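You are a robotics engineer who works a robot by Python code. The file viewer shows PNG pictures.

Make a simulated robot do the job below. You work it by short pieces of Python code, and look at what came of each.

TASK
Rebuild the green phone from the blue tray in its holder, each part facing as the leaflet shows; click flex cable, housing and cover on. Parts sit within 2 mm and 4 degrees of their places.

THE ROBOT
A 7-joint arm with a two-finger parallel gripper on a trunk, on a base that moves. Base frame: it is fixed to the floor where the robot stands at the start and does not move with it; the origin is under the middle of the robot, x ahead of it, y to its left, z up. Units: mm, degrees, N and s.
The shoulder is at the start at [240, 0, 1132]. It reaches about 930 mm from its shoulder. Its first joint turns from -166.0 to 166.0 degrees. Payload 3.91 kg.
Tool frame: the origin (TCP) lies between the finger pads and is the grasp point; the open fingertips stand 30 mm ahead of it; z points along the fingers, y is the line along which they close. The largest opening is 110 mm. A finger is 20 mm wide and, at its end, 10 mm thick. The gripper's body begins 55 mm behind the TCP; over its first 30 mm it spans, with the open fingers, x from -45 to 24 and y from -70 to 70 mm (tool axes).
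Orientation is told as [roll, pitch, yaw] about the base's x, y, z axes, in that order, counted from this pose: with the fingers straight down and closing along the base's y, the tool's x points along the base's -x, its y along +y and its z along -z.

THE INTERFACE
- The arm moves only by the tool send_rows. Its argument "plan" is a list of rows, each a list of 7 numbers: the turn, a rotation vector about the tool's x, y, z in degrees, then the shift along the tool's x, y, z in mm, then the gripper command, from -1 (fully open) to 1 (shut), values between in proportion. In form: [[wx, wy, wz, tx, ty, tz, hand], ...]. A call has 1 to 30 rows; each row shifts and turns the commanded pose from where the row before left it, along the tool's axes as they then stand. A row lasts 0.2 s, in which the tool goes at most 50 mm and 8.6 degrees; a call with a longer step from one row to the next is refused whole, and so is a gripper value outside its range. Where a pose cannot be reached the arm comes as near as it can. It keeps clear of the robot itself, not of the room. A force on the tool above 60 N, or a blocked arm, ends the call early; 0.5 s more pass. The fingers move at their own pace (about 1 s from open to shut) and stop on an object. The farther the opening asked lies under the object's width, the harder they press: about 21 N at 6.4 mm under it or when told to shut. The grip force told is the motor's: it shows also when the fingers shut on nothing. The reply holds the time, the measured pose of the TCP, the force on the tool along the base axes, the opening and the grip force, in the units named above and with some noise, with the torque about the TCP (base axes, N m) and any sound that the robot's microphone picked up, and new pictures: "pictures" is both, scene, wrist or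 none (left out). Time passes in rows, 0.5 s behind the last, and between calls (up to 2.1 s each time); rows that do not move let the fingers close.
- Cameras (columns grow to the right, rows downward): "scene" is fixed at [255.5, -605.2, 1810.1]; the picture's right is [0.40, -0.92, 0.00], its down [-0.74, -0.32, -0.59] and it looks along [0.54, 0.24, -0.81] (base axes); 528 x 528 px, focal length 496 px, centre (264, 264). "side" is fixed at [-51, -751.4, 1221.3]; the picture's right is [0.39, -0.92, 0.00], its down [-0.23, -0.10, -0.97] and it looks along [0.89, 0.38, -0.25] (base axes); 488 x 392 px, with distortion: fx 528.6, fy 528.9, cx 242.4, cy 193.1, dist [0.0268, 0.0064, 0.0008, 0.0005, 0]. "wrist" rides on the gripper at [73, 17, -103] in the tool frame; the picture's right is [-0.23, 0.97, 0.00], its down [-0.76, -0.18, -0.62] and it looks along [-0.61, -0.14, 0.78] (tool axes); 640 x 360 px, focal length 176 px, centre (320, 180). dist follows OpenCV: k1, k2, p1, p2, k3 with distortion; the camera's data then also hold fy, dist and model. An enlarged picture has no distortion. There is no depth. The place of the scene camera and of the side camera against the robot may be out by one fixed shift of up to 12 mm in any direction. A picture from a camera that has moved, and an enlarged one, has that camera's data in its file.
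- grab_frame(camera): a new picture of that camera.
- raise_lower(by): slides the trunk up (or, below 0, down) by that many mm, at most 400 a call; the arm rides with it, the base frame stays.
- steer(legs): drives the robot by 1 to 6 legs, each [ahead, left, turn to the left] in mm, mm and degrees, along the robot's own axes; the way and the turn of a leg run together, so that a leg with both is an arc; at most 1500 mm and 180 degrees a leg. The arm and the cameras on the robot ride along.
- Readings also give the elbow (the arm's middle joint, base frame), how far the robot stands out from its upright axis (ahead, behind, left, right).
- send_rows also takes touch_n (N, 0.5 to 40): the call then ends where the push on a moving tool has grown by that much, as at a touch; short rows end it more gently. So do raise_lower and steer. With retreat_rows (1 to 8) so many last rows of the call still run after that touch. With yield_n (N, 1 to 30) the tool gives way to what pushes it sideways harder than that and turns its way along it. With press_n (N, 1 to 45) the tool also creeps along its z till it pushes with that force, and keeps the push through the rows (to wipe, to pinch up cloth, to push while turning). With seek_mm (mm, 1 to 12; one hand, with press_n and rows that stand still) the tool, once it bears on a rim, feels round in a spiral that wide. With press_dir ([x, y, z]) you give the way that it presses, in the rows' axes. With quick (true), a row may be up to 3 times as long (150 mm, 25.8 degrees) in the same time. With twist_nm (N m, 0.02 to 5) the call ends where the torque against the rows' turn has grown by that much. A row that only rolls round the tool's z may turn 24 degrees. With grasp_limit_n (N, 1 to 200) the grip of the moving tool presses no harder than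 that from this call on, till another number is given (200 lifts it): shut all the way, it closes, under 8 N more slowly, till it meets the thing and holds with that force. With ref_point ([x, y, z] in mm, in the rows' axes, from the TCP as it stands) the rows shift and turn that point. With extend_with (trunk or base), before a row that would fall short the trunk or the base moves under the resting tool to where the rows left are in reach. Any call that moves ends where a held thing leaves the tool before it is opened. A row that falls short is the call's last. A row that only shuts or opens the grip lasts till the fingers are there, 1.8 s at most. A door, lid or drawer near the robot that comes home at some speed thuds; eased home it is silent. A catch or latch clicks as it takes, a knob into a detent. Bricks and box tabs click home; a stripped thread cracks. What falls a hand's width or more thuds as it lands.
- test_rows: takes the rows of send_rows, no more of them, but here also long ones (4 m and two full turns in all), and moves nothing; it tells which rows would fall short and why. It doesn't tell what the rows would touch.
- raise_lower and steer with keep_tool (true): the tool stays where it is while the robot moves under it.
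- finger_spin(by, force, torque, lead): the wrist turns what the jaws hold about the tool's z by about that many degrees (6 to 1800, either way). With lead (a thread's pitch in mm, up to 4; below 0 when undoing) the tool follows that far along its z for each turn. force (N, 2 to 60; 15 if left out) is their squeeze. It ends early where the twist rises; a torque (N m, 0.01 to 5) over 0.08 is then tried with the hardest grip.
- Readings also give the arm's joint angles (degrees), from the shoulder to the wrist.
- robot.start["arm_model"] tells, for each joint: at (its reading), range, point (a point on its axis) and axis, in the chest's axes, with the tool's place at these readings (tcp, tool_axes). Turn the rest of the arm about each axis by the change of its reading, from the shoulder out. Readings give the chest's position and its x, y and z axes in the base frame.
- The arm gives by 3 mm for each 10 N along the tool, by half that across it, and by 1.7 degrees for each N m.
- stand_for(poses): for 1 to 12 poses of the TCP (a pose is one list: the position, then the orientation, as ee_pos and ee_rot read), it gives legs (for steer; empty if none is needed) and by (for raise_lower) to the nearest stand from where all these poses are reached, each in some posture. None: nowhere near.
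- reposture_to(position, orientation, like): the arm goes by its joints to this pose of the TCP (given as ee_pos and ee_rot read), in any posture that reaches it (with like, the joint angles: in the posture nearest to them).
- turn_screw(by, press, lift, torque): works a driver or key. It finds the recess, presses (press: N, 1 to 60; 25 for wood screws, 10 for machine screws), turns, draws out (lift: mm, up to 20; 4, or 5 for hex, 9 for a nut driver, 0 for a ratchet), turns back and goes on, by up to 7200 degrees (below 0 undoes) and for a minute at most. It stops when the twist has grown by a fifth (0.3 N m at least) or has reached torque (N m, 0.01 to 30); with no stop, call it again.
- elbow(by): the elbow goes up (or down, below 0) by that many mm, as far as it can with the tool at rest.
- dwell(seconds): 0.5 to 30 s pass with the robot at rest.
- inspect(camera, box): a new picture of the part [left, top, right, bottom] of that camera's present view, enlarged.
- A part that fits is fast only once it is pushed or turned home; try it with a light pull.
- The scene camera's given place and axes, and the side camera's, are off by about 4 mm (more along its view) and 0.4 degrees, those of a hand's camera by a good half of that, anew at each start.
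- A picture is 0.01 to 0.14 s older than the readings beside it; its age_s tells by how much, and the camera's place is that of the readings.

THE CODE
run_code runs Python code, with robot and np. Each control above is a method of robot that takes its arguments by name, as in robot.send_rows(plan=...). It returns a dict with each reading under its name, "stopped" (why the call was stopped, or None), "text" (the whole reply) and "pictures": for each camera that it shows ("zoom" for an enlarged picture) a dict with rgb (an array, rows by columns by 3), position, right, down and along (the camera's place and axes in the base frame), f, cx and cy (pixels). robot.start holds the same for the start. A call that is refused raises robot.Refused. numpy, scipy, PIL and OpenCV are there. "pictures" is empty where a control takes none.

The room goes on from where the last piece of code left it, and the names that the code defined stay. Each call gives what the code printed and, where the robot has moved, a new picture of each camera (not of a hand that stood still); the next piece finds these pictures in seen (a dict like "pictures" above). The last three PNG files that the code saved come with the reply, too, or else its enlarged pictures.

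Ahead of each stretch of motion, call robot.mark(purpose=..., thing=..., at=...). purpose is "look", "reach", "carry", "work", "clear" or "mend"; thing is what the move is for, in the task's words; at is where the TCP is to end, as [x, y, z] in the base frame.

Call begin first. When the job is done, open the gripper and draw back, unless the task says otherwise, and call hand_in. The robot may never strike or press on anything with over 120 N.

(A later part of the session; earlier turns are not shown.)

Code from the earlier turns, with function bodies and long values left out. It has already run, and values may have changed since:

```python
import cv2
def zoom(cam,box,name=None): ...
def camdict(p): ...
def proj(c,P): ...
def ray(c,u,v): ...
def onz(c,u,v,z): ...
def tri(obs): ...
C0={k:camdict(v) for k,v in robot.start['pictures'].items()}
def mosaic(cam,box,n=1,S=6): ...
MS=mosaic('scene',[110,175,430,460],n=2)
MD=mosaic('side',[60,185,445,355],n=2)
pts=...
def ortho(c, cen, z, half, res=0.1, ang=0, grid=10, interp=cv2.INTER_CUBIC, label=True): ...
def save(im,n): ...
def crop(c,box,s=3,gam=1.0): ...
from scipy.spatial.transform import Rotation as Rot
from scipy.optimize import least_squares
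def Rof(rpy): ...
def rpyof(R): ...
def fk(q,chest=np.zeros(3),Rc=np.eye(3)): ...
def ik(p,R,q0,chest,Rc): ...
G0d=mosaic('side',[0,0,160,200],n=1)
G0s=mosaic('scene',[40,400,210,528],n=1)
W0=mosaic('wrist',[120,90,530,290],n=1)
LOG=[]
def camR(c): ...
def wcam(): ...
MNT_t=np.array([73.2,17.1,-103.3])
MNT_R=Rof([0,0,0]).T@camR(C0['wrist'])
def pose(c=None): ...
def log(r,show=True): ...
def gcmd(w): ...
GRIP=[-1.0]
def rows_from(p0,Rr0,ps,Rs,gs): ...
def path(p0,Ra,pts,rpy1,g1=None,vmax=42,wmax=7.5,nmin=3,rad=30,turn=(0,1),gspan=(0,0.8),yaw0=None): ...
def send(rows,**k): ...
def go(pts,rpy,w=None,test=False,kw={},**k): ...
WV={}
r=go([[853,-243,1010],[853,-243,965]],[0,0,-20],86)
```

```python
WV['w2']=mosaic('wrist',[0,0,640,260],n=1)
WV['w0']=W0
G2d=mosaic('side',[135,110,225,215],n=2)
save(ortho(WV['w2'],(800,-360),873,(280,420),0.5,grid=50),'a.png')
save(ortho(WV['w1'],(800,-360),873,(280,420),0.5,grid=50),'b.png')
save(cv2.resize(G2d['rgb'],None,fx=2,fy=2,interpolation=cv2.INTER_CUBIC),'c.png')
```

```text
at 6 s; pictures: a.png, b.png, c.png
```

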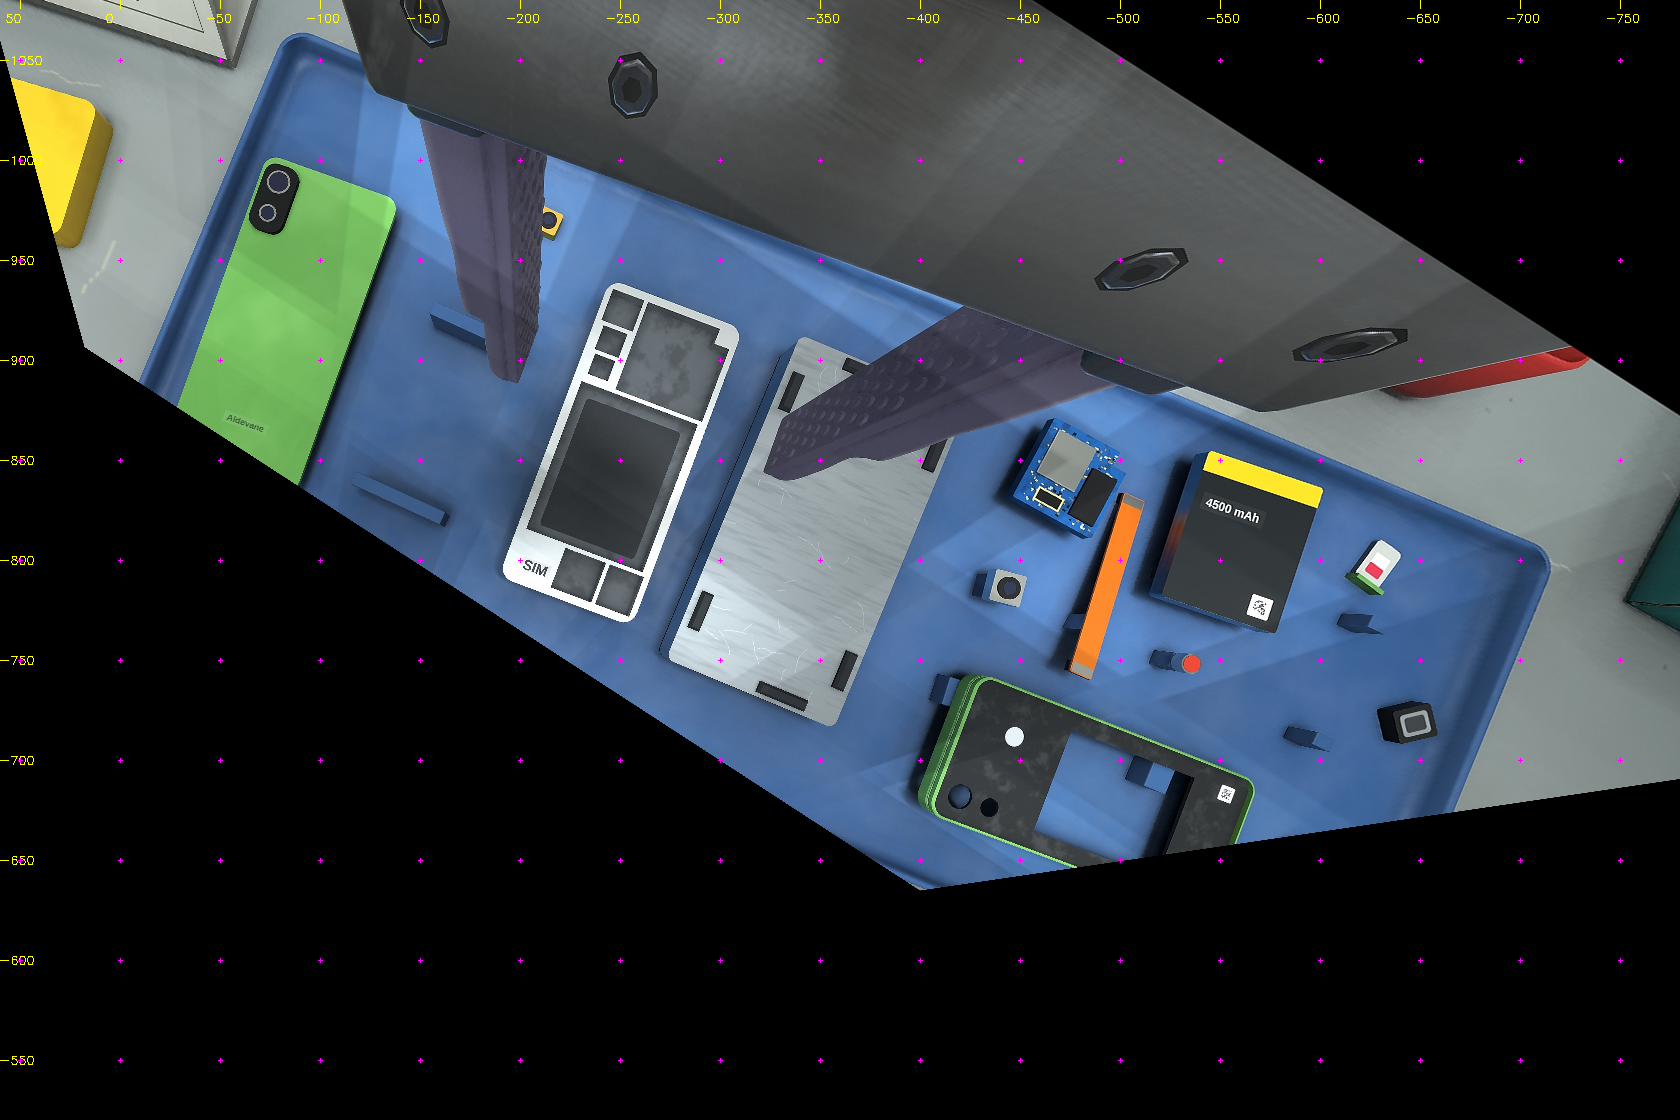

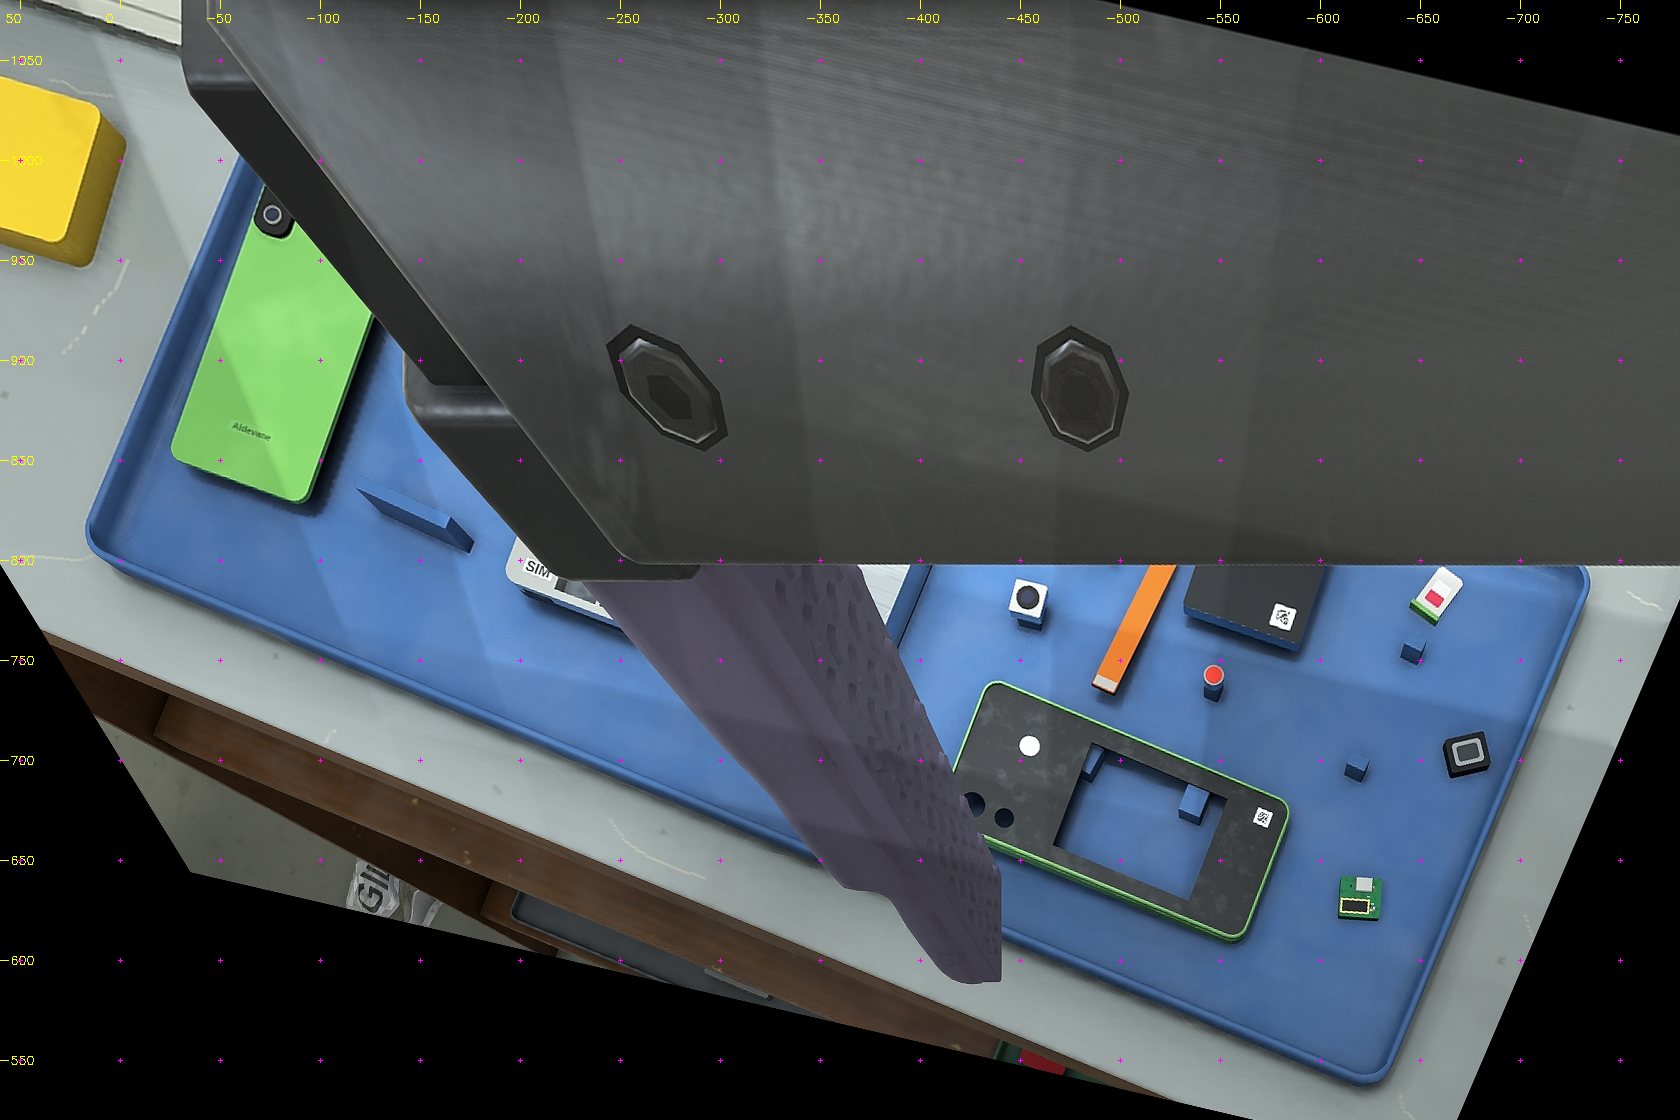

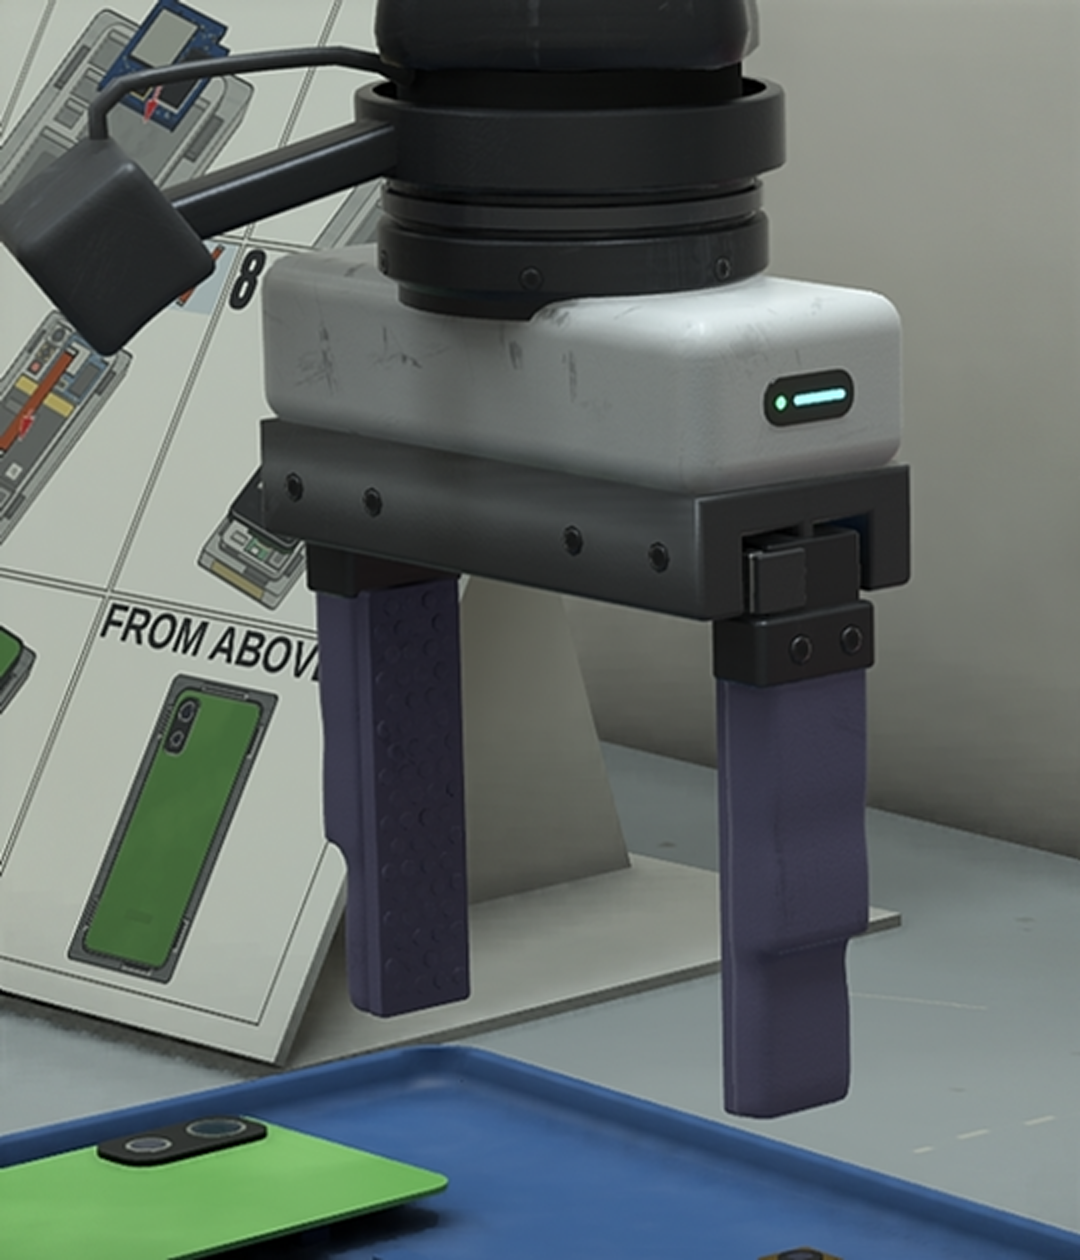

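```python
V={'S0':('scene',MS),'D0':('side',MD),'w1':('wrist',WV['w1']),'w2':('wrist',WV['w2']),'w0':('wrist',W0)}
COR={'scene':np.zeros(6),'side':np.zeros(6),'wrist':np.zeros(6)};VN={}
def corr(kind,c,d=None,n=None):
    d=COR[kind] if d is None else d
    if '_R' not in c: c['_R']=camR(c)
    R=c['_R'];pos=c['position']+R@d[:3];R2=R@Rot.from_rotvec(np.radians(d[3:])).as_matrix()
    if n is not None: pos=pos+n[:3];R2=Rot.from_rotvec(np.radians(n[3:])).as_matrix()@R2
    o=dict(c);o.pop('_R');o.update(position=pos,right=R2[:,0],down=R2[:,1],along=R2[:,2]);return o
def cam(v): return corr(V[v][0],V[v][1],None,VN.get(v))
def opx(v,col,row): return proj(V[v][1],[1080-row*.5,60-col*.5,873])
# name: radius, scene-ortho px, w2 px, w1 px
F0={'hdot':(7,(1010,736),(1014,736),(1029,746)),'red':(4.4,(1195,662),(1191,664),(1214,675)),'bqr':(7.5,(1264,602),(1260,607),(1283,616)),'hqr':(5.5,(1246,803),(1226,794),(1263,817)),
'spk':(8,(1456,733),(1415,723),(1468,751)),'cl1':(7.5,(257,177),(278,181),None),'cl2':(6.5,(246,209),(267,212),(272,215)),'sim':(6.5,(519,566),(535,568),(538,569)),
'usb':(6,(1342,891),None,(1354,906)),'mbcon':(8,(1050,495),(1048,499),None),'simred':(5.5,(1422,574),(1374,570),(1435,599)),'mah':(14,(1235,503),(1232,511),None),'ald':(10,(224,426),(245,423),(251,432))}
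FP={};FR={};OBS={}
for k,(rad,s,a,b) in F0.items():
    FR[k]=rad;OBS[k,'S0']=opx('S0',*s)
    if a:OBS[k,'w2']=opx('w2',*a)
    if b:OBS[k,'w1']=opx('w1',*b)
    if k in pts: OBS[k,'D0']=np.array(pts[k][1],float)
    FP[k]=onz(MS,*OBS[k,'S0'],873)
# hand features: (name, kind, camera, wrist camera at that time, pixel)
HO=[('s1','side',G0d,W0,(66,486)),('s2','side',G0d,W0,(165.5,488.5)),('s3','side',G0d,W0,(422,496)),('s4','side',G0d,W0,(533.5,499)),('led','side',G0d,W0,(654.5,332.5)),('led','scene',G0s,W0,(795.5,382.5)),
('s1','side',G2d,WV['w2'],(294/2,487/2)),('s2','side',G2d,WV['w2'],(373.5/2,502/2)),('s3','side',G2d,WV['w2'],(573/2,540/2)),('s4','side',G2d,WV['w2'],(658.5/2,556.5/2)),('led','side',G2d,WV['w2'],(781/2,403/2)),
('s1','wrist',W0,W0,(1454.5/.75,526/.75)),('s2','wrist',W0,W0,(1137.5/.75,572/.75)),('s3','wrist',W0,W0,(492/.75,665/.75)),('s4','wrist',W0,W0,(267.5/.75,698/.75))]
HP={'s1':np.array([18.,42,-65]),'s2':np.array([18.,23,-65]),'s3':np.array([18.,-23,-65]),'s4':np.array([18.,-42,-65]),'led':np.array([8.,-58,-92])}
from scipy.sparse import lil_matrix
def BA(sn=(0.3,0.04),verbose=True,sig=0.6):
    fk_=[k for k in FP if sum(1 for a,v in OBS if a==k)>1];hk=list(HP);wv=[v for v in V if V[v][0]=='wrist' and any(b==v for a,b in OBS)]
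    kinds=['scene','side','wrist']
    x0=np.concatenate([COR[k] for k in kinds]+[VN.get(v,np.zeros(6)) for v in wv]+[FP[k] for k in fk_]+[HP[k] for k in hk])
    o1=18+6*len(wv);o2=o1+3*len(fk_)
    byv={}
    for (k,v),uv in OBS.items():
        if k in fk_: byv.setdefault(v,[]).append((fk_.index(k),uv))
    hp=[pose(h[3]) for h in HO]
    def f(x,sp=None):
        D=dict(zip(kinds,x[:18].reshape(3,6)));N=dict(zip(wv,x[18:o1].reshape(-1,6)));P=x[o1:o2].reshape(-1,3);Hh=x[o2:].reshape(-1,3);out=[]
        for v,l in byv.items():
            c=corr(V[v][0],V[v][1],D[V[v][0]],N.get(v))
            out.append(((proj(c,P[[i for i,_ in l]])-np.array([u for _,u in l]))/sig).ravel())
            if sp is not None:
                for i,_ in l:
                    cols=list(range(6*kinds.index(V[v][0]),6*kinds.index(V[v][0])+6))+list(range(o1+3*i,o1+3*i+3))+(list(range(18+6*wv.index(v),24+6*wv.index(v))) if v in wv else []);sp+=[cols,cols]
        for h,(p,R) in zip(HO,hp):
            c=corr(h[1],h[2],D[h[1]]);X=p+R@Hh[hk.index(h[0])]
            s_=1.5 if h[1]=='wrist' else np.hypot(0.8,sn[0]*c['f']/np.linalg.norm(X-c['position']))
            out.append((proj(c,X)-h[4])/s_)
            if sp is not None: sp+=[list(range(18))+list(range(o2,len(x)))]*2
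        pr=np.r_[D['scene']/[8,8,8,.4,.4,.4],D['side']/[8,8,8,.4,.4,.4],D['wrist']/[2,2,3,.25,.25,.25],(Hh[0,1]+Hh[3,1])/1.0,(Hh[1,1]+Hh[2,1])/1.0,(Hh[1:4,0]-Hh[0,0])/.1,(Hh[1:4,2]-Hh[0,2])/.1]
        out.append(pr)
        if sp is not None: sp+=[list(range(18))+list(range(o2,len(x)))]*len(pr)+[[i] for i in range(18,o1)]
        out.append((x[18:o1].reshape(-1,6)/np.repeat(sn,3)).ravel())
        return np.concatenate(out)
    sp=[];r0=f(x0,sp);S=lil_matrix((len(r0),len(x0)))
    for i,c_ in enumerate(sp):S[i,c_]=1
    from scipy.optimize._numdiff import approx_derivative,group_columns
    S=S.tocsr();gr=group_columns(S);x=x0.copy()
    for it in range(12):
        r=f(x);J=approx_derivative(f,x,method='2-point',abs_step=1e-5,sparsity=(S,gr)).toarray();w=1/np.sqrt(1+(r/2)**2)
        Hs=J.T@(J*w[:,None]);dx=np.linalg.solve(Hs+1e-6*np.eye(len(x)),-J.T@(w*r));x+=dx
        if np.abs(dx).max()<2e-3:break
    sd=np.sqrt(np.diag(np.linalg.inv(Hs)))
    for i,k in enumerate(kinds):COR[k]=x[6*i:6*i+6].copy()
    for i,v in enumerate(wv):VN[v]=x[18+6*i:24+6*i].copy()
    for i,k in enumerate(fk_):FP[k]=x[o1+3*i:o1+3*i+3].copy()
    for i,k in enumerate(hk):HP[k]=x[o2+3*i:o2+3*i+3].copy()
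    if verbose:
        for i,k in enumerate(kinds):print(k,COR[k].round(2),'+-',sd[6*i:6*i+6].round(2))
        for v in byv:
            e={fk_[i]:np.linalg.norm(proj(cam(v),FP[fk_[i]])-u) for i,u in byv[v]}
            print(v,len(e),'med',np.round(np.median(list(e.values())),2),{k:round(float(z),1) for k,z in e.items() if z>1.5},VN.get(v,np.zeros(1)).round(2))
def match(k,v,ref,rng_=1.5,res=0.1,blur=1.5):
    P=FP[k];r=FR[k];cr=cam(ref);c=cam(v)
    Pr=onz(cr,*OBS[k,ref],P[2])
    g=lambda im:cv2.GaussianBlur(im.astype(np.float32),(0,0),blur)
    T=g(ortho(cr,Pr,P[2],r+1e-6,res,grid=0));I=g(ortho(c,P,P[2],r+rng_+1e-6,res,grid=0))
    n=T.shape[0];yy,xx=np.mgrid[:n,:n]-(n-1)/2;m=(np.hypot(xx,yy)<n/2).astype(np.float32)
    s=np.nan_to_num(cv2.matchTemplate(I,T,cv2.TM_CCOEFF_NORMED,mask=m),posinf=0,neginf=0);i,j=np.unravel_index(s.argmax(),s.shape)
    if not(0<i<s.shape[0]-1 and 0<j<s.shape[1]-1):return None,0
    q=s[i-1:i+2,j-1:j+2].astype(float);gv=np.array([q[2,1]-q[0,1],q[1,2]-q[1,0]])/2
    Hh=np.array([[q[2,1]+q[0,1]-2*q[1,1],(q[2,2]+q[0,0]-q[0,2]-q[2,0])/4],[0,q[1,2]+q[1,0]-2*q[1,1]]]);Hh[1,0]=Hh[0,1]
    try:d=np.clip(-np.linalg.solve(Hh,gv),-1,1)
    except Exception:return None,0
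    c0=(s.shape[0]-1)/2
    return proj(c,P+[-(i+d[0]-c0)*res,-(j+d[1]-c0)*res,0]),float(s[i,j])
FREF={k:'S0' for k in FP}
BA(sig=1.5,verbose=False)
for it in range(2):
    for k in FP:
        for v in ('D0','w1','w2'):
            if (k,v) in OBS or v=='D0':
                uv,s=match(k,v,'S0')
                if s>0.7:OBS[k,v]=uv
                else: print('fail',k,v,s);OBS.pop((k,v),None)
    uv,s=match('usb','w0','S0',3)
    if s>0.7:OBS['usb','w0']=uv
    BA(verbose=it==1)
for k in FP:print(k,FP[k].round(2))
print({k:v.round(2) for k,v in HP.items()})
```

```text
fail red D0 0.44115832448005676
fail red w2 0.4182727634906769
fail sim w1 0.6004317998886108
fail ald D0 0.6836245656013489
fail red D0 0.44118714332580566
fail ald D0 0.683260977268219
scene [ 6.44  6.39 -4.51  0.09  0.05  0.47] +- [1.27 2.64 2.7  0.11 0.09 0.08]
side [ 5.16  5.34 -5.65 -0.11  0.12 -0.13] +- [0.63 2.27 2.12 0.03 0.07 0.08]
wrist [ 2.06  0.46  0.18  0.05 -0.07 -0.02] +- [0.58 1.75 2.4  0.07 0.07 0.06]
S0 13 med 0.1 {} [0.]
w2 11 med 0.08 {} [ 0.05 -0.05  0.13  0.   -0.02  0.  ]
w1 9 med 0.12 {} [ 0.02  0.06 -0.19 -0.01  0.02  0.  ]
D0 11 med 0.18 {} [0.]
w0 1 med 0.07 {} [-0.02 -0.03 -0.   -0.    0.   -0.  ]
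hdot [ 710.8  -452.29  868.26]
red [ 747.83 -545.49  866.94]
bqr [ 777.55 -580.42  867.23]
hqr [ 678.38 -570.48  863.  ]
spk [ 714.15 -676.94  860.16]
cl1 [997.19 -73.83 866.49]
cl2 [981.14 -68.13 866.49]
sim [ 797.41 -206.49  870.48]
usb [ 635.13 -618.66  859.05]
mbcon [ 833.18 -472.92  866.04]
simred [ 796.4  -660.42  857.54]
mah [ 827.48 -566.16  867.24]
ald [872.89 -55.22 865.  ]
{'s1': array([ 25.85,  45.95, -67.3 ]), 's2': array([ 25.85,  25.21, -67.31]), 's3': array([ 25.85, -25.22, -67.3 ]), 's4': array([ 25.84, -45.98, -67.32]), 'led': array([  9.49, -57.31, -91.27])}
at 6 s; pictures: none, as the robot has not moved
```

```python
def overlay(c,polys,cen,half=90,s=4,gam=0.6,cols=None):
    u,v=proj(c,cen);l,t=int(u-half),int(v-half)
    M=np.array([[s,0,-l*s+(s-1)/2],[0,s,-t*s+(s-1)/2]],float)
    im=cv2.warpAffine(c['rgb'],M,(int(2*half*s),int(2*half*s)),flags=cv2.INTER_CUBIC);im=(255*(im/255.)**gam).astype(np.uint8)
    for i,P in enumerate(polys):
        q=((proj(c,P)-[l,t])*s-0.5)*16
        cv2.polylines(im,[q.round().astype(np.int32)],True,cols[i] if cols else (255,0,0),1,cv2.LINE_AA,4)
    return im
def tips(p,R,w,z=30):
    return [np.array([p+R@[x,sg*y,z] for x,y in((10,w/2),(-10,w/2),(-10,w/2+10),(10,w/2+10))]) for sg in(1,-1)]
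rowsI=[]
for wc,sc,w in((W0,G0d,109.9),(WV['w2'],G2d,86)):
    p,R=pose(wc);T=tips(p,R,w)
    rowsI.append(np.hstack([overlay(corr(k,c),T,t.mean(0),h,420/2/h) for k,c,h in(('wrist',wc,105),('side',sc,105 if w>100 else 52.5)) for t in T]))
save(np.vstack(rowsI),'a.png')
```

```text
at 6 s; pictures: a.png
```

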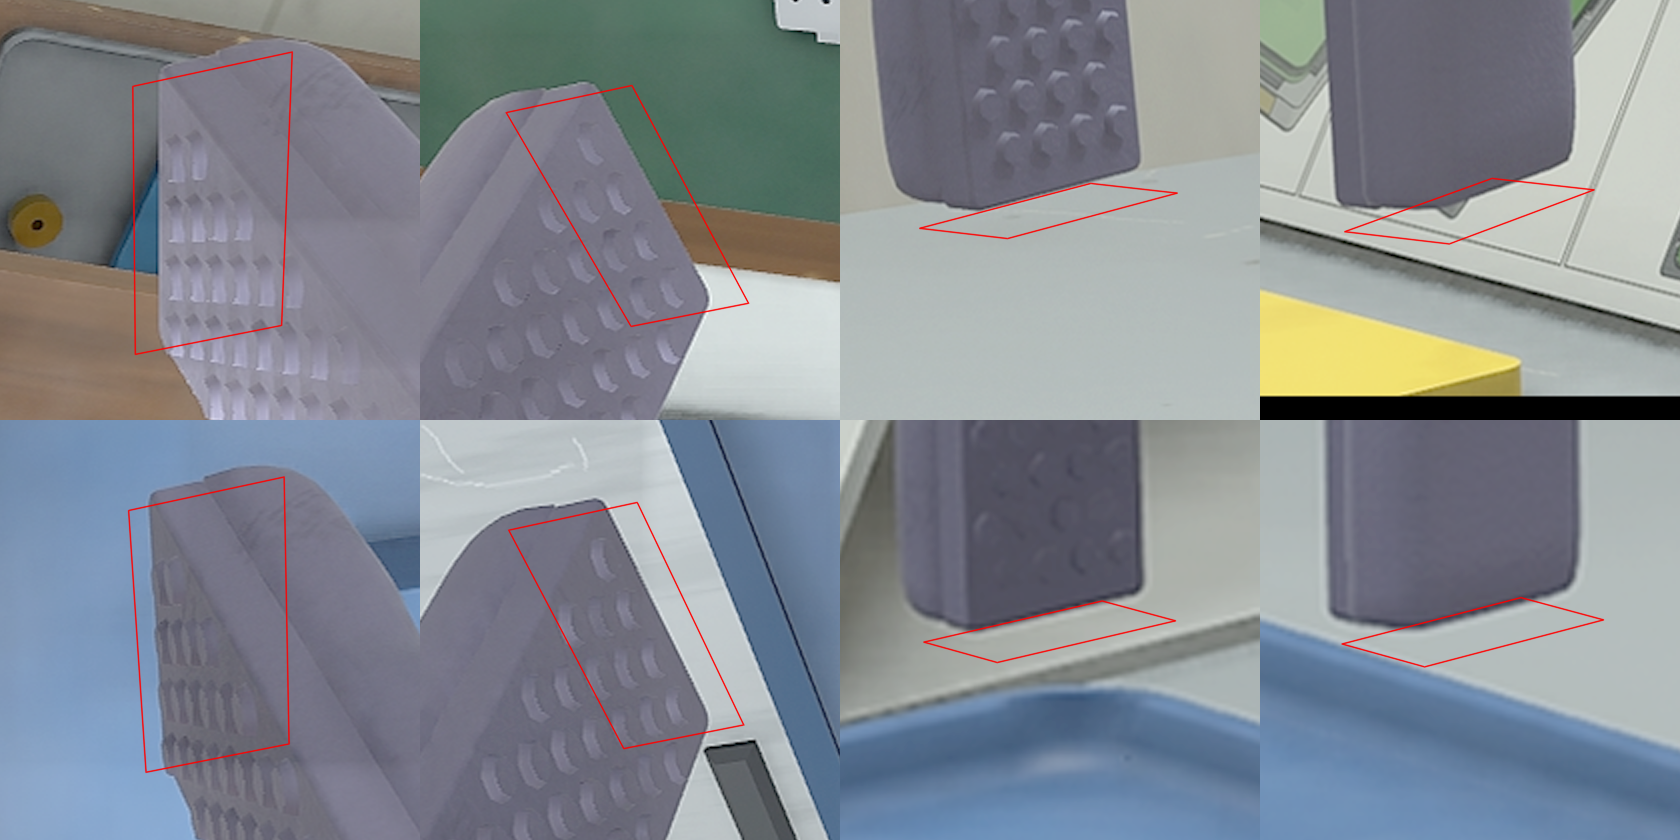

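```python
FO=[]
clk=[[[(159,68),(159.5,340)],[(175,80),(292,299)],[(129,209),(301,167)],[(78,205),None]],[[(149,73),(165,352)],[(182,77),(290,300)],[(129,210),(304,172)],[(71,198),None]]]
for (wc,sc,w),cl in zip(((W0,G0d,109.9),(WV['w2'],G2d,86)),clk):
    p,R=pose(wc);T=tips(p,R,w);i=0
    for k,c,h in(('wrist',wc,105),('side',sc,105 if w>100 else 52.5)):
        for sg,t in zip((1,-1),T):
            u,v=proj(corr(k,c),t.mean(0));l,tt=int(u-h),int(v-h);s=210/h
            for sx,q in zip((1,-1),cl[i]):
                if q:FO.append((k,c,wc,w,sx,sg,np.array([l+(q[0]+.5)/s,tt+(q[1]+.5)/s])))
            i+=1
def fitfing(show=True):
    def f(x):
        o=[]
        for k,c,wc,w,sx,sg,uv in FO:
            p,R=pose(wc);o.append(proj(corr(k,c),p+R@(x[:3]+Rot.from_rotvec(np.radians([x[6],0,x[5]])).apply([sx*x[3],sg*(w/2+x[4]),0])))-uv)
        return np.concatenate(o)
    s=least_squares(f,[0,0,30,10,0,0,0],loss='soft_l1')
    if show:print('finger dx,dy,z,halfw,recess,rz,rx',s.x.round(2),'rms',s.fun.std().round(2))
    return s.x
fx=fitfing()
```

```text
finger dx,dy,z,halfw,recess,rz,rx [ 2.380e+00 -7.000e-02  2.719e+01  9.800e+00  9.500e-01 -2.000e-02
 -1.700e-01] rms 1.58
at 6 s; pictures: none, as the robot has not moved
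```

```python
np.set_printoptions(suppress=True,linewidth=160)
HO=[h+(np.zeros(3),) if len(h)==5 else h for h in HO]
HP['tip']=np.array([0,0,30.])
for k,c,wc,w,sx,sg,uv in FO: HO.append(('tip',k,c,wc,uv,np.array([sx*9.8,sg*(w/2+.95),0])))
from scipy.optimize._numdiff import approx_derivative,group_columns
def BA(sn=(0.3,0.04),verbose=True,sig=0.4,last=99):
    fk_=[k for k in FP if sum(1 for a,v in OBS if a==k)>1];hk=list(HP);wv=[v for v in V if V[v][0]=='wrist' and any(b==v and a in fk_ for a,b in OBS)]
    kinds=['scene','side','wrist']
    x0=np.concatenate([COR[k] for k in kinds]+[VN.get(v,np.zeros(6)) for v in wv]+[FP[k] for k in fk_]+[HP[k] for k in hk])
    o1=18+6*len(wv);o2=o1+3*len(fk_);byv={}
    for (k,v),uv in OBS.items():
        if k in fk_: byv.setdefault(v,[]).append((fk_.index(k),uv))
    hp=[pose(h[3]) for h in HO]
    def f(x,sp=None):
        D=dict(zip(kinds,x[:18].reshape(3,6)));N=dict(zip(wv,x[18:o1].reshape(-1,6)));P=x[o1:o2].reshape(-1,3);Hh=x[o2:].reshape(-1,3);out=[]
        for v,l in byv.items():
            c=corr(V[v][0],V[v][1],D[V[v][0]],N.get(v))
            out.append(((proj(c,P[[i for i,_ in l]])-np.array([u for _,u in l]))/sig).ravel())
            if sp is not None:
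                for i,_ in l:
                    cols=list(range(6*kinds.index(V[v][0]),6*kinds.index(V[v][0])+6))+list(range(o1+3*i,o1+3*i+3))+(list(range(18+6*wv.index(v),24+6*wv.index(v))) if v in wv else []);sp+=[cols,cols]
        for h,(p,R) in zip(HO,hp):
            c=corr(h[1],h[2],D[h[1]]);X=p+R@(Hh[hk.index(h[0])]+h[5])
            s_=1.5 if h[1]=='wrist' else np.hypot(1.0,0.4*c['f']/np.linalg.norm(X-c['position']))
            out.append((proj(c,X)-h[4])/s_)
            if sp is not None: sp+=[list(range(6*kinds.index(h[1]),6*kinds.index(h[1])+6))+list(range(o2+3*hk.index(h[0]),o2+3*hk.index(h[0])+3))]*2
        pr=np.r_[(Hh[0,1]+Hh[3,1]-2*Hh[5,1])/.4,(Hh[1,1]+Hh[2,1]-2*Hh[5,1])/.4,(Hh[1:4,0]-Hh[0,0])/.1,(Hh[1:4,2]-Hh[0,2])/.1,(Hh[5]-[0,0,30])/[.4,.4,.1]]
        out+=[pr,x[:18]/np.r_[8,8,8,.4,.4,.4,8,8,8,.4,.4,.4,3,3,4,.25,.25,.25],(x[18:o1].reshape(-1,6)/np.repeat(sn,3)).ravel()]
        if sp is not None: sp+=[list(range(o2,len(x)))]*len(pr)+[[i] for i in range(o1)]
        return np.concatenate(out)
    sp=[];r0=f(x0,sp);S=lil_matrix((len(r0),len(x0)))
    for i,c_ in enumerate(sp):S[i,c_]=1
    S=S.tocsr();gr=group_columns(S);x=x0.copy()
    for it in range(12):
        r=f(x);J=approx_derivative(f,x,method='2-point',abs_step=1e-5,sparsity=(S,gr)).toarray();w=1/(1+(r/2.5)**2)
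        Hs=J.T@(J*w[:,None]);dx=np.linalg.solve(Hs+1e-6*np.eye(len(x)),-J.T@(w*r));x+=dx
        if np.abs(dx).max()<5e-3:break
    sd=np.sqrt(np.diag(np.linalg.inv(Hs+1e-6*np.eye(len(x)))))
    for i,k in enumerate(kinds):COR[k]=x[6*i:6*i+6].copy()
    for i,v in enumerate(wv):VN[v]=x[18+6*i:24+6*i].copy()
    for i,k in enumerate(fk_):FP[k]=x[o1+3*i:o1+3*i+3].copy()
    for i,k in enumerate(hk):HP[k]=x[o2+3*i:o2+3*i+3].copy()
    if verbose:
        for i,k in enumerate(kinds):print(k,COR[k].round(2),'+-',sd[6*i:6*i+6].round(2))
        print('tip',HP['tip'].round(2))
        for v in list(byv)[-last:]:
            e={fk_[i]:np.linalg.norm(proj(cam(v),FP[fk_[i]])-u) for i,u in byv[v]}
            print(v,len(e),'med',np.round(np.median(list(e.values())),2),{k:round(float(z),1) for k,z in e.items() if z>1.5},VN.get(v,np.zeros(1)).round(2))
# start near the new gauge
sh_t=-(fx[:3]-[0,0,30]); shw=Rof([0,0,-10])@sh_t
COR['wrist'][:3]+=MNT_R.T@sh_t
for k,c in(('scene',MS),('side',MD)):COR[k][:3]+=camR(c).T@shw
for k in FP:FP[k]=FP[k]+shw
for k in HP:
    if k!='tip':HP[k]=HP[k]+sh_t
BA(sig=3,verbose=False);BA();fitfing()
for k in FP:print(k,FP[k].round(2))
zf=FP['sim'][2]
save(np.hstack([ortho(cam(v),(856,-249),zf,(88,44),0.125,ang=-20) for v in('w2','S0')]),'a.png')
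save(np.hstack([ortho(cam(v),(822,-349),zf,(94,50),0.125,ang=-22) for v in('w2','S0')]),'b.png')
```

```text
scene [ 6.34  6.7  -0.57  0.09  0.13  0.46] +- [1.2  1.68 0.76 0.08 0.06 0.06]
side [ 5.51  7.1  -2.68 -0.14  0.17 -0.17] +- [0.61 0.44 0.7  0.02 0.03 0.06]
wrist [ 2.73  0.33  3.73  0.01 -0.12 -0.03] +- [0.43 0.35 0.32 0.06 0.04 0.04]
tip [ 0.08 -0.01 30.  ]
S0 13 med 0.07 {} [0.]
w2 11 med 0.07 {} [ 0.08 -0.06  0.04  0.   -0.04 -0.  ]
w1 9 med 0.08 {} [ 0.03  0.01 -0.27 -0.02  0.03 -0.  ]
D0 11 med 0.12 {} [0.]
w0 1 med 0.08 {} [-0.06 -0.06 -0.02 -0.01  0.01 -0.01]
finger dx,dy,z,halfw,recess,rz,rx [ 0.11 -0.06 29.97  9.81  0.94  0.   -0.11] rms 1.48
hdot [ 712.97 -452.81  865.67]
red [ 749.93 -545.96  864.43]
bqr [ 779.59 -580.9   864.79]
hqr [ 680.52 -570.9   860.52]
spk [ 716.2  -677.32  857.8 ]
cl1 [999.56 -74.71 863.46]
cl2 [983.5  -69.01 863.45]
sim [ 799.66 -207.27  867.66]
usb [ 637.24 -619.02  856.64]
mbcon [ 835.24 -473.52  863.51]
simred [ 798.39 -660.87  855.19]
mah [ 829.49 -566.69  864.8 ]
ald [875.22 -56.09 861.97]
at 6 s; pictures: a.png, b.png
```

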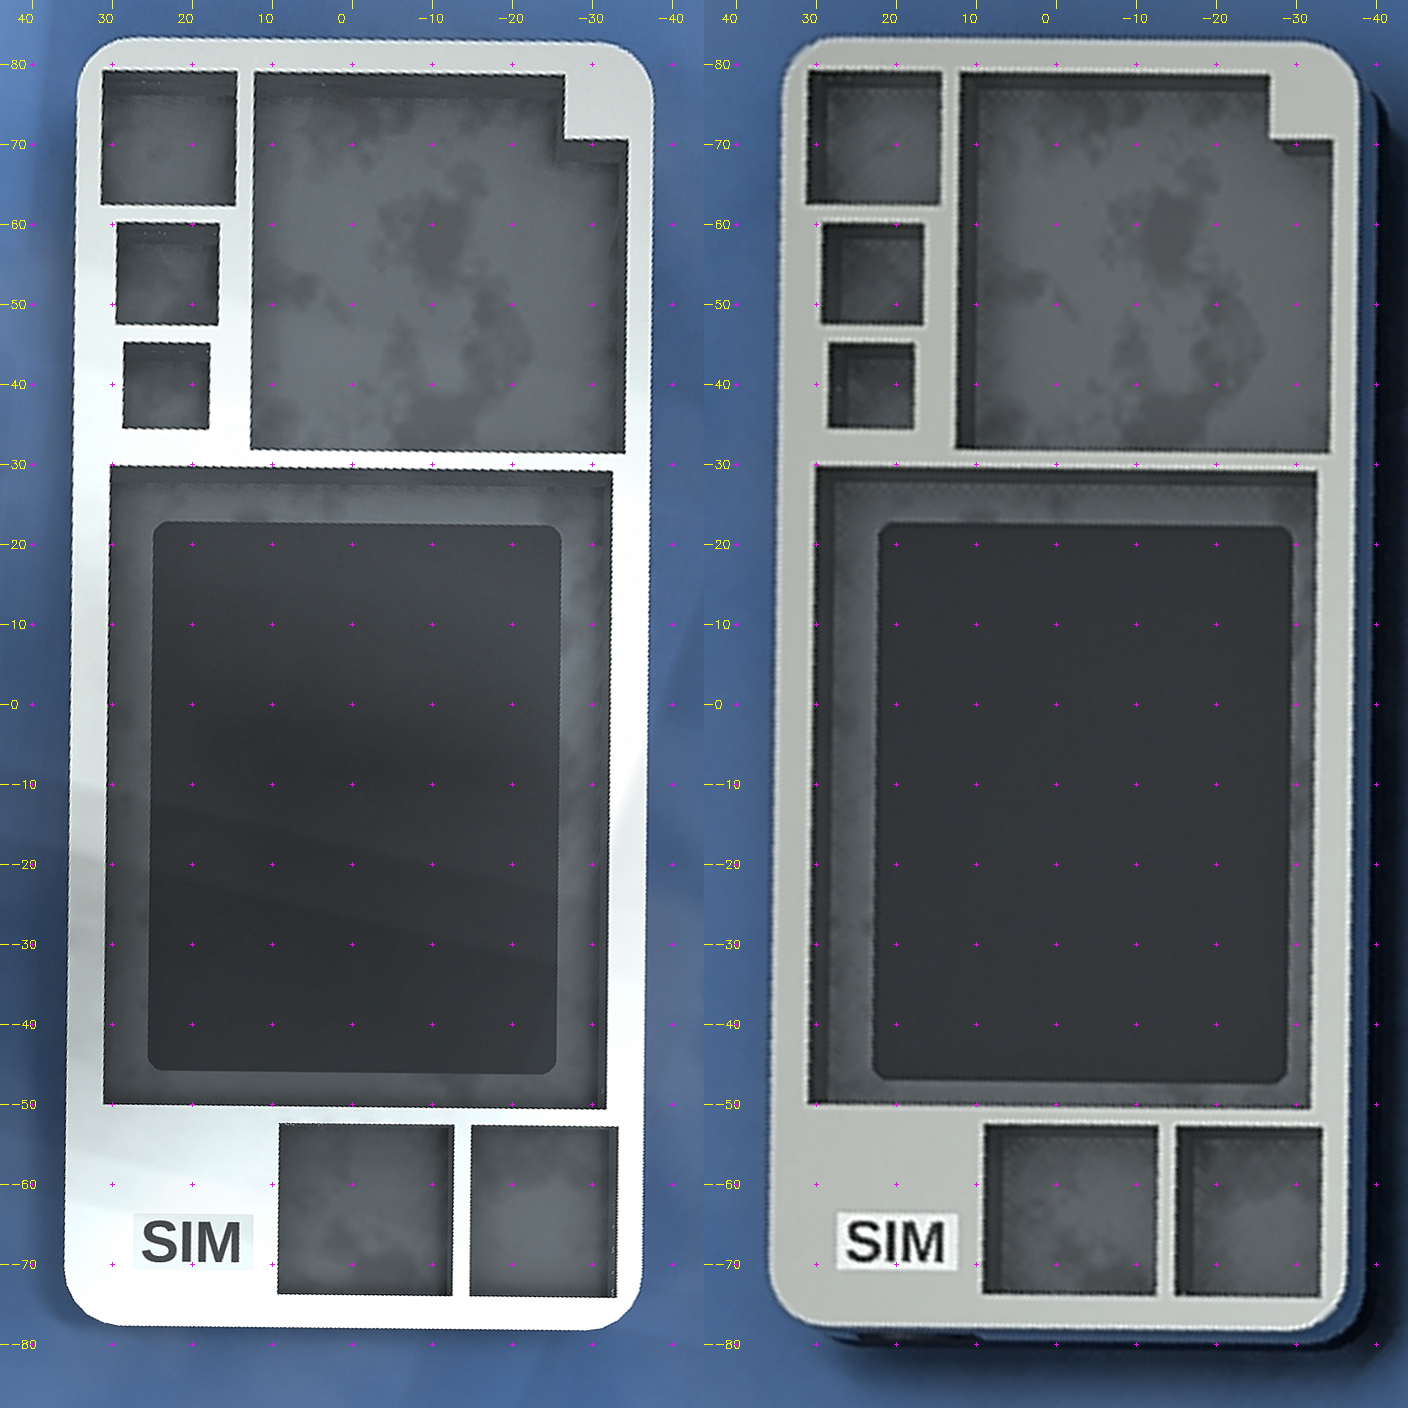

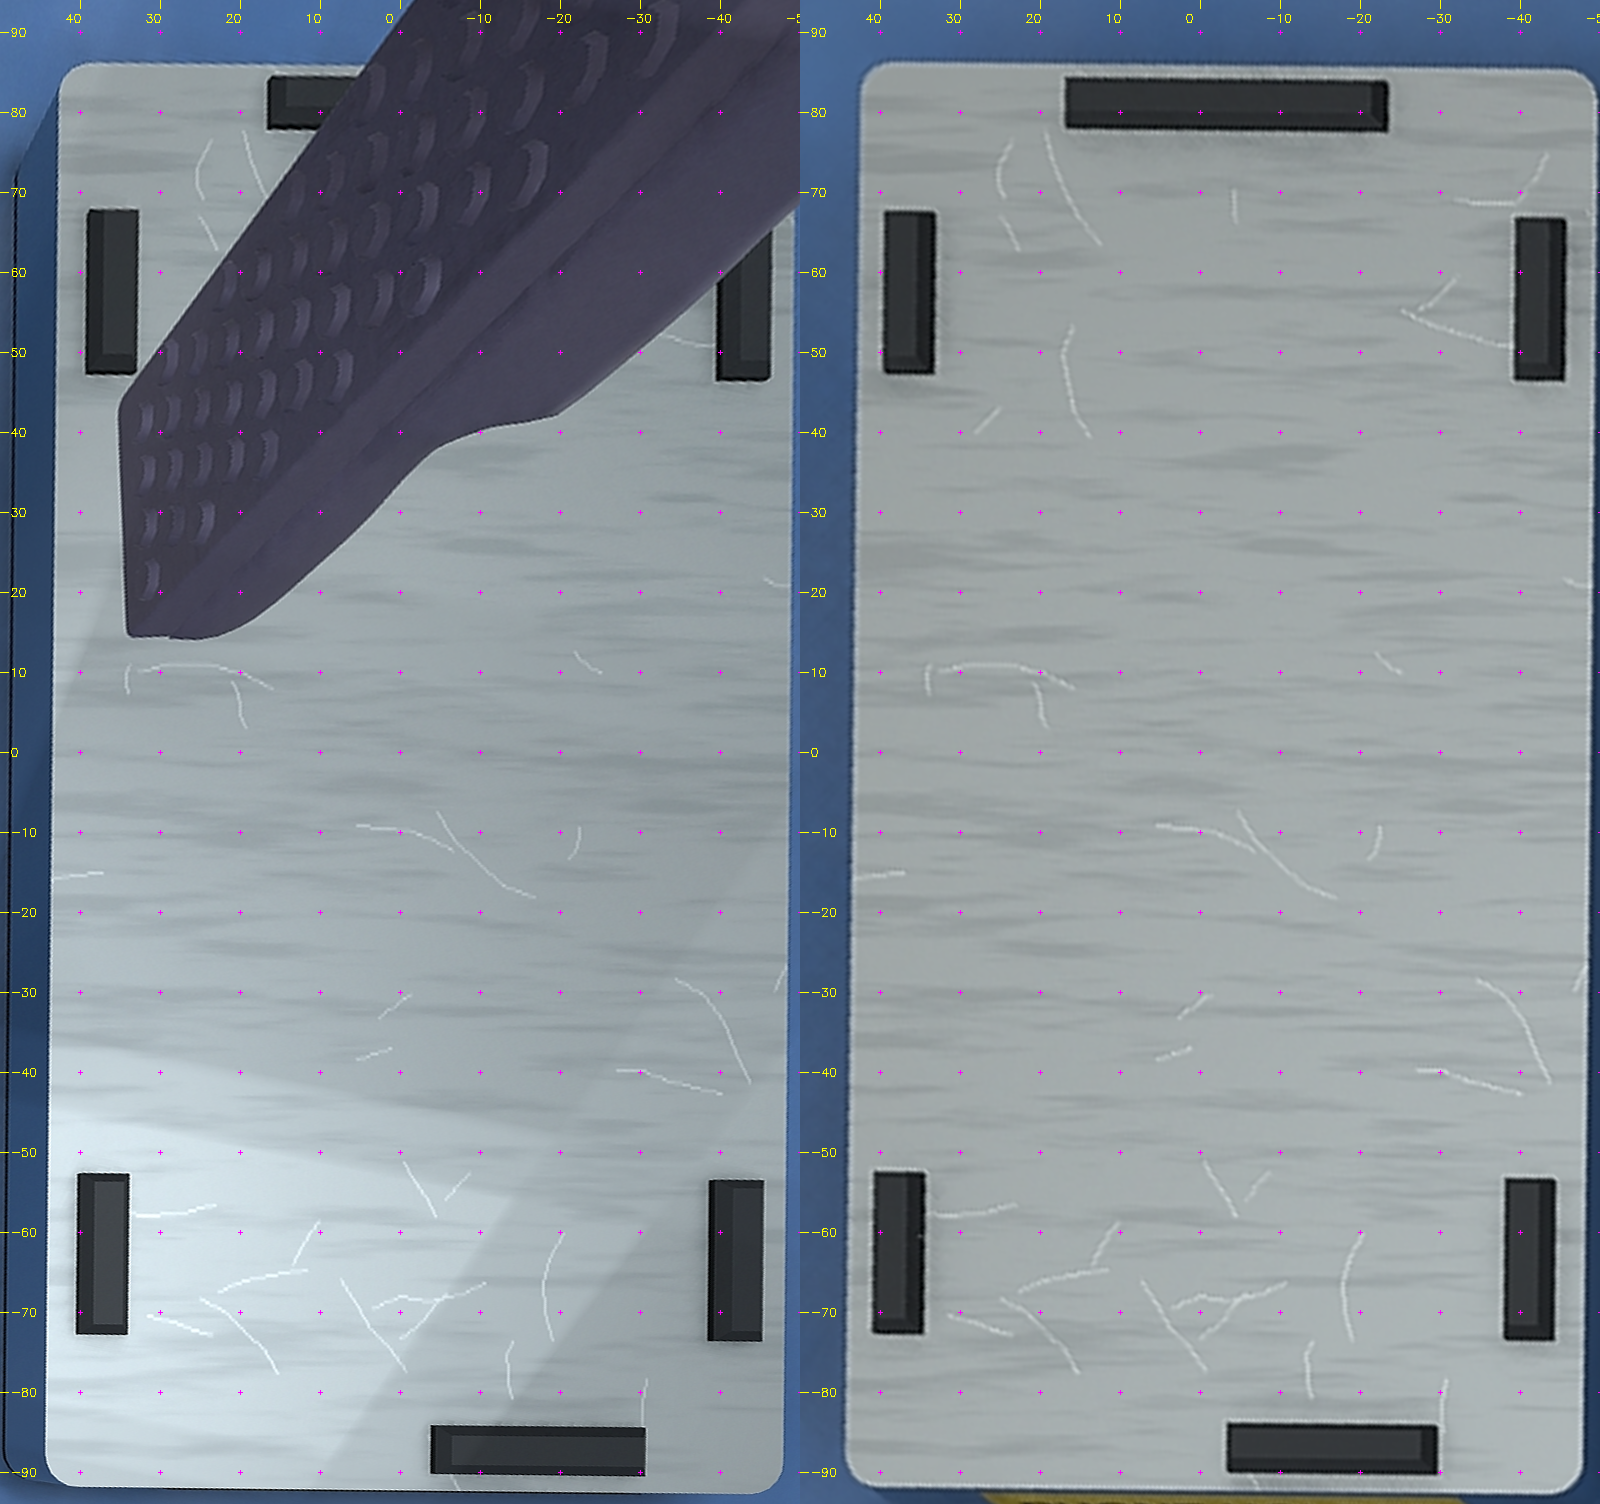

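```python
from scipy.ndimage import gaussian_filter1d
def T_of(q):
    q=np.r_[q,np.zeros(6-len(q))];return q[:3],Rot.from_euler('xyz',[q[4],q[5],q[3]],degrees=True).as_matrix()
def L2W(q,P):
    t,R=T_of(q);return np.asarray(P,float)@R.T+t
def W2L(q,P):
    t,R=T_of(q);return (np.asarray(P,float)-t)@R
def rect(x0,x1,y0,y1,z=0,m=1.0,sides='tblr'):
    d={'t':((x1,y0+m,z),(x1,y1-m,z),(1,0,0)),'b':((x0,y0+m,z),(x0,y1-m,z),(1,0,0)),'l':((x0+m,y1,z),(x1-m,y1,z),(0,1,0)),'r':((x0+m,y0,z),(x1-m,y0,z),(0,1,0))}
    return [tuple(np.array(a,float) for a in d[s]) for s in sides]
def circ(x,y,r,z=0,n=16):
    o=[]
    for a in np.arange(n)*2*np.pi/n:
        nn=np.array([np.cos(a),np.sin(a),0]);t=np.array([-nn[1],nn[0],0]);c=np.array([x,y,z])+r*nn;o.append((c-t*r*.12,c+t*r*.12,nn))
    return o
def edges(c,q,segs,d=0.8,step=3.,thr=2.5):
    out=[];off=np.arange(-d-.3,d+.3001,0.04)
    for si,(a,b,n) in enumerate(segs):
        L=np.linalg.norm(b-a);k=max(1,int(round(L/step)));t=(b-a)/L
        for j in range(k):
            m=a+(b-a)*(j+.5)/k;al=np.linspace(-.5,.5,15)*L/k
            uv=(proj(c,L2W(q,m+al[:,None,None]*t+off[None,:,None]*n))-.5).astype(np.float32)
            if uv.min()<2 or uv[...,0].max()>c['rgb'].shape[1]-3 or uv[...,1].max()>c['rgb'].shape[0]-3:continue
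            pr=cv2.remap(c['rgb'],uv[...,0],uv[...,1],cv2.INTER_LINEAR).astype(float).mean(0)
            g=np.linalg.norm(gaussian_filter1d(pr,3,axis=0,order=1),axis=1)*4;g[:6]=0;g[-6:]=0;i=g.argmax()
            if g[i]<thr or i<=6 or i>=len(g)-7:continue
            o=off[i]+0.04*(g[i-1]-g[i+1])/(2*(g[i-1]-2*g[i]+g[i+1]))
            out.append((si,m,t,n,o,g[i],ray(c,*proj(c,L2W(q,m+o*n)))))
    return out
def fit(cs,q,segs,free=(0,1,3),ds=(1.2,0.5),step=3.,show=True,thr=2.5):
    q=np.r_[q,np.zeros(6-len(q))].astype(float);free=list(free)
    if isinstance(cs,dict):cs=[cs]
    for d in ds:
        E=[(c['position'],e) for i,c in enumerate(cs) for e in edges(c,q,segs[i] if isinstance(segs,dict) else segs,d,step,thr)]
        O=np.array([o for o,e in E]);M=np.array([e[1] for o,e in E]);Tt=np.array([e[2] for o,e in E]);Dd=np.array([e[6] for o,e in E])
        def f(x):
            qq=q.copy();qq[free]=x;t,R=T_of(qq);N=np.cross(Dd,Tt@R.T);N/=np.linalg.norm(N,axis=1)[:,None]
            return ((M@R.T+t-O)*N).sum(1)
        x=least_squares(f,q[free],loss='soft_l1',f_scale=.1).x
        s=least_squares(f,x,loss='cauchy',f_scale=.07);q[free]=s.x
    if show:print(' fit',q.round(2),'n',len(E),'inl',(abs(s.fun)<.15).sum(),'med',np.median(abs(s.fun)).round(3))
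    return q
def meas(c,q,segs,d=0.8,step=2.):
    E=edges(c,q,segs,d,step);return np.array([(segs[i][0]@segs[i][2]+np.median([e[4] for e in E if e[0]==i])) if any(e[0]==i for e in E) else np.nan for i in range(len(segs))])
PK={'out':(-80.5,80.5,-36,36),'silver':(59.6,76.4,15.1,31.9),'gold':(44.7,57.5,17.1,29.9),'red':(31.7,42.5,18.1,28.9),'mb':(29.2,76.4,-33.8,13),'bat':(-52.9,27,-31.9,30.9),'usb':(-76.4,-55,-12.4,9.4),'spk':(-76.4,-55,-33,-14.5)}
qF=np.r_[L2W([856,-249,zf,-20],[2.6,-.9,0]),-20.5]
qF=fit([cam('w2')],qF,rect(*PK['out'],m=10))
for k,b in PK.items():
    print(k,[meas(cam(v),qF,rect(*b,m=10 if k=='out' else 1,sides='btrl'),.9).round(2) for v in('w2','S0')])
```

```text
fit [ 858.03 -250.73  867.66  -20.57    0.      0.  ] n 128 inl 128 med 0.044
out [array([-80.5 ,  80.5 , -36.05,  36.06]), array([-80.56,  80.59, -36.21,  35.99])]
silver [array([59.56, 76.43, 16.03,   nan]), array([59.61, 76.44, 15.92, 32.73])]
gold [array([44.59, 57.45, 18.03,   nan]), array([44.62, 57.43, 17.95, 30.76])]
red [array([31.61, 42.47,   nan,   nan]), array([31.62, 42.44, 18.95, 29.77])]
mb [array([ 29.09,  76.42, -32.95,  13.94]), array([ 29.1 ,  76.43, -33.08,  13.77])]
bat [array([-52.9 ,  27.  , -31.43,  31.5 ]), array([-52.89,  26.96, -31.5 ,  31.36])]
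usb [array([-76.41, -54.97, -12.42,   9.52]), array([-76.38, -55.03, -12.44,   9.39])]
spk [array([-76.43, -54.98, -32.94, -14.5 ]), array([-76.4 , -55.04, -32.95, -14.61])]
at 6 s; pictures: none, as the robot has not moved
```

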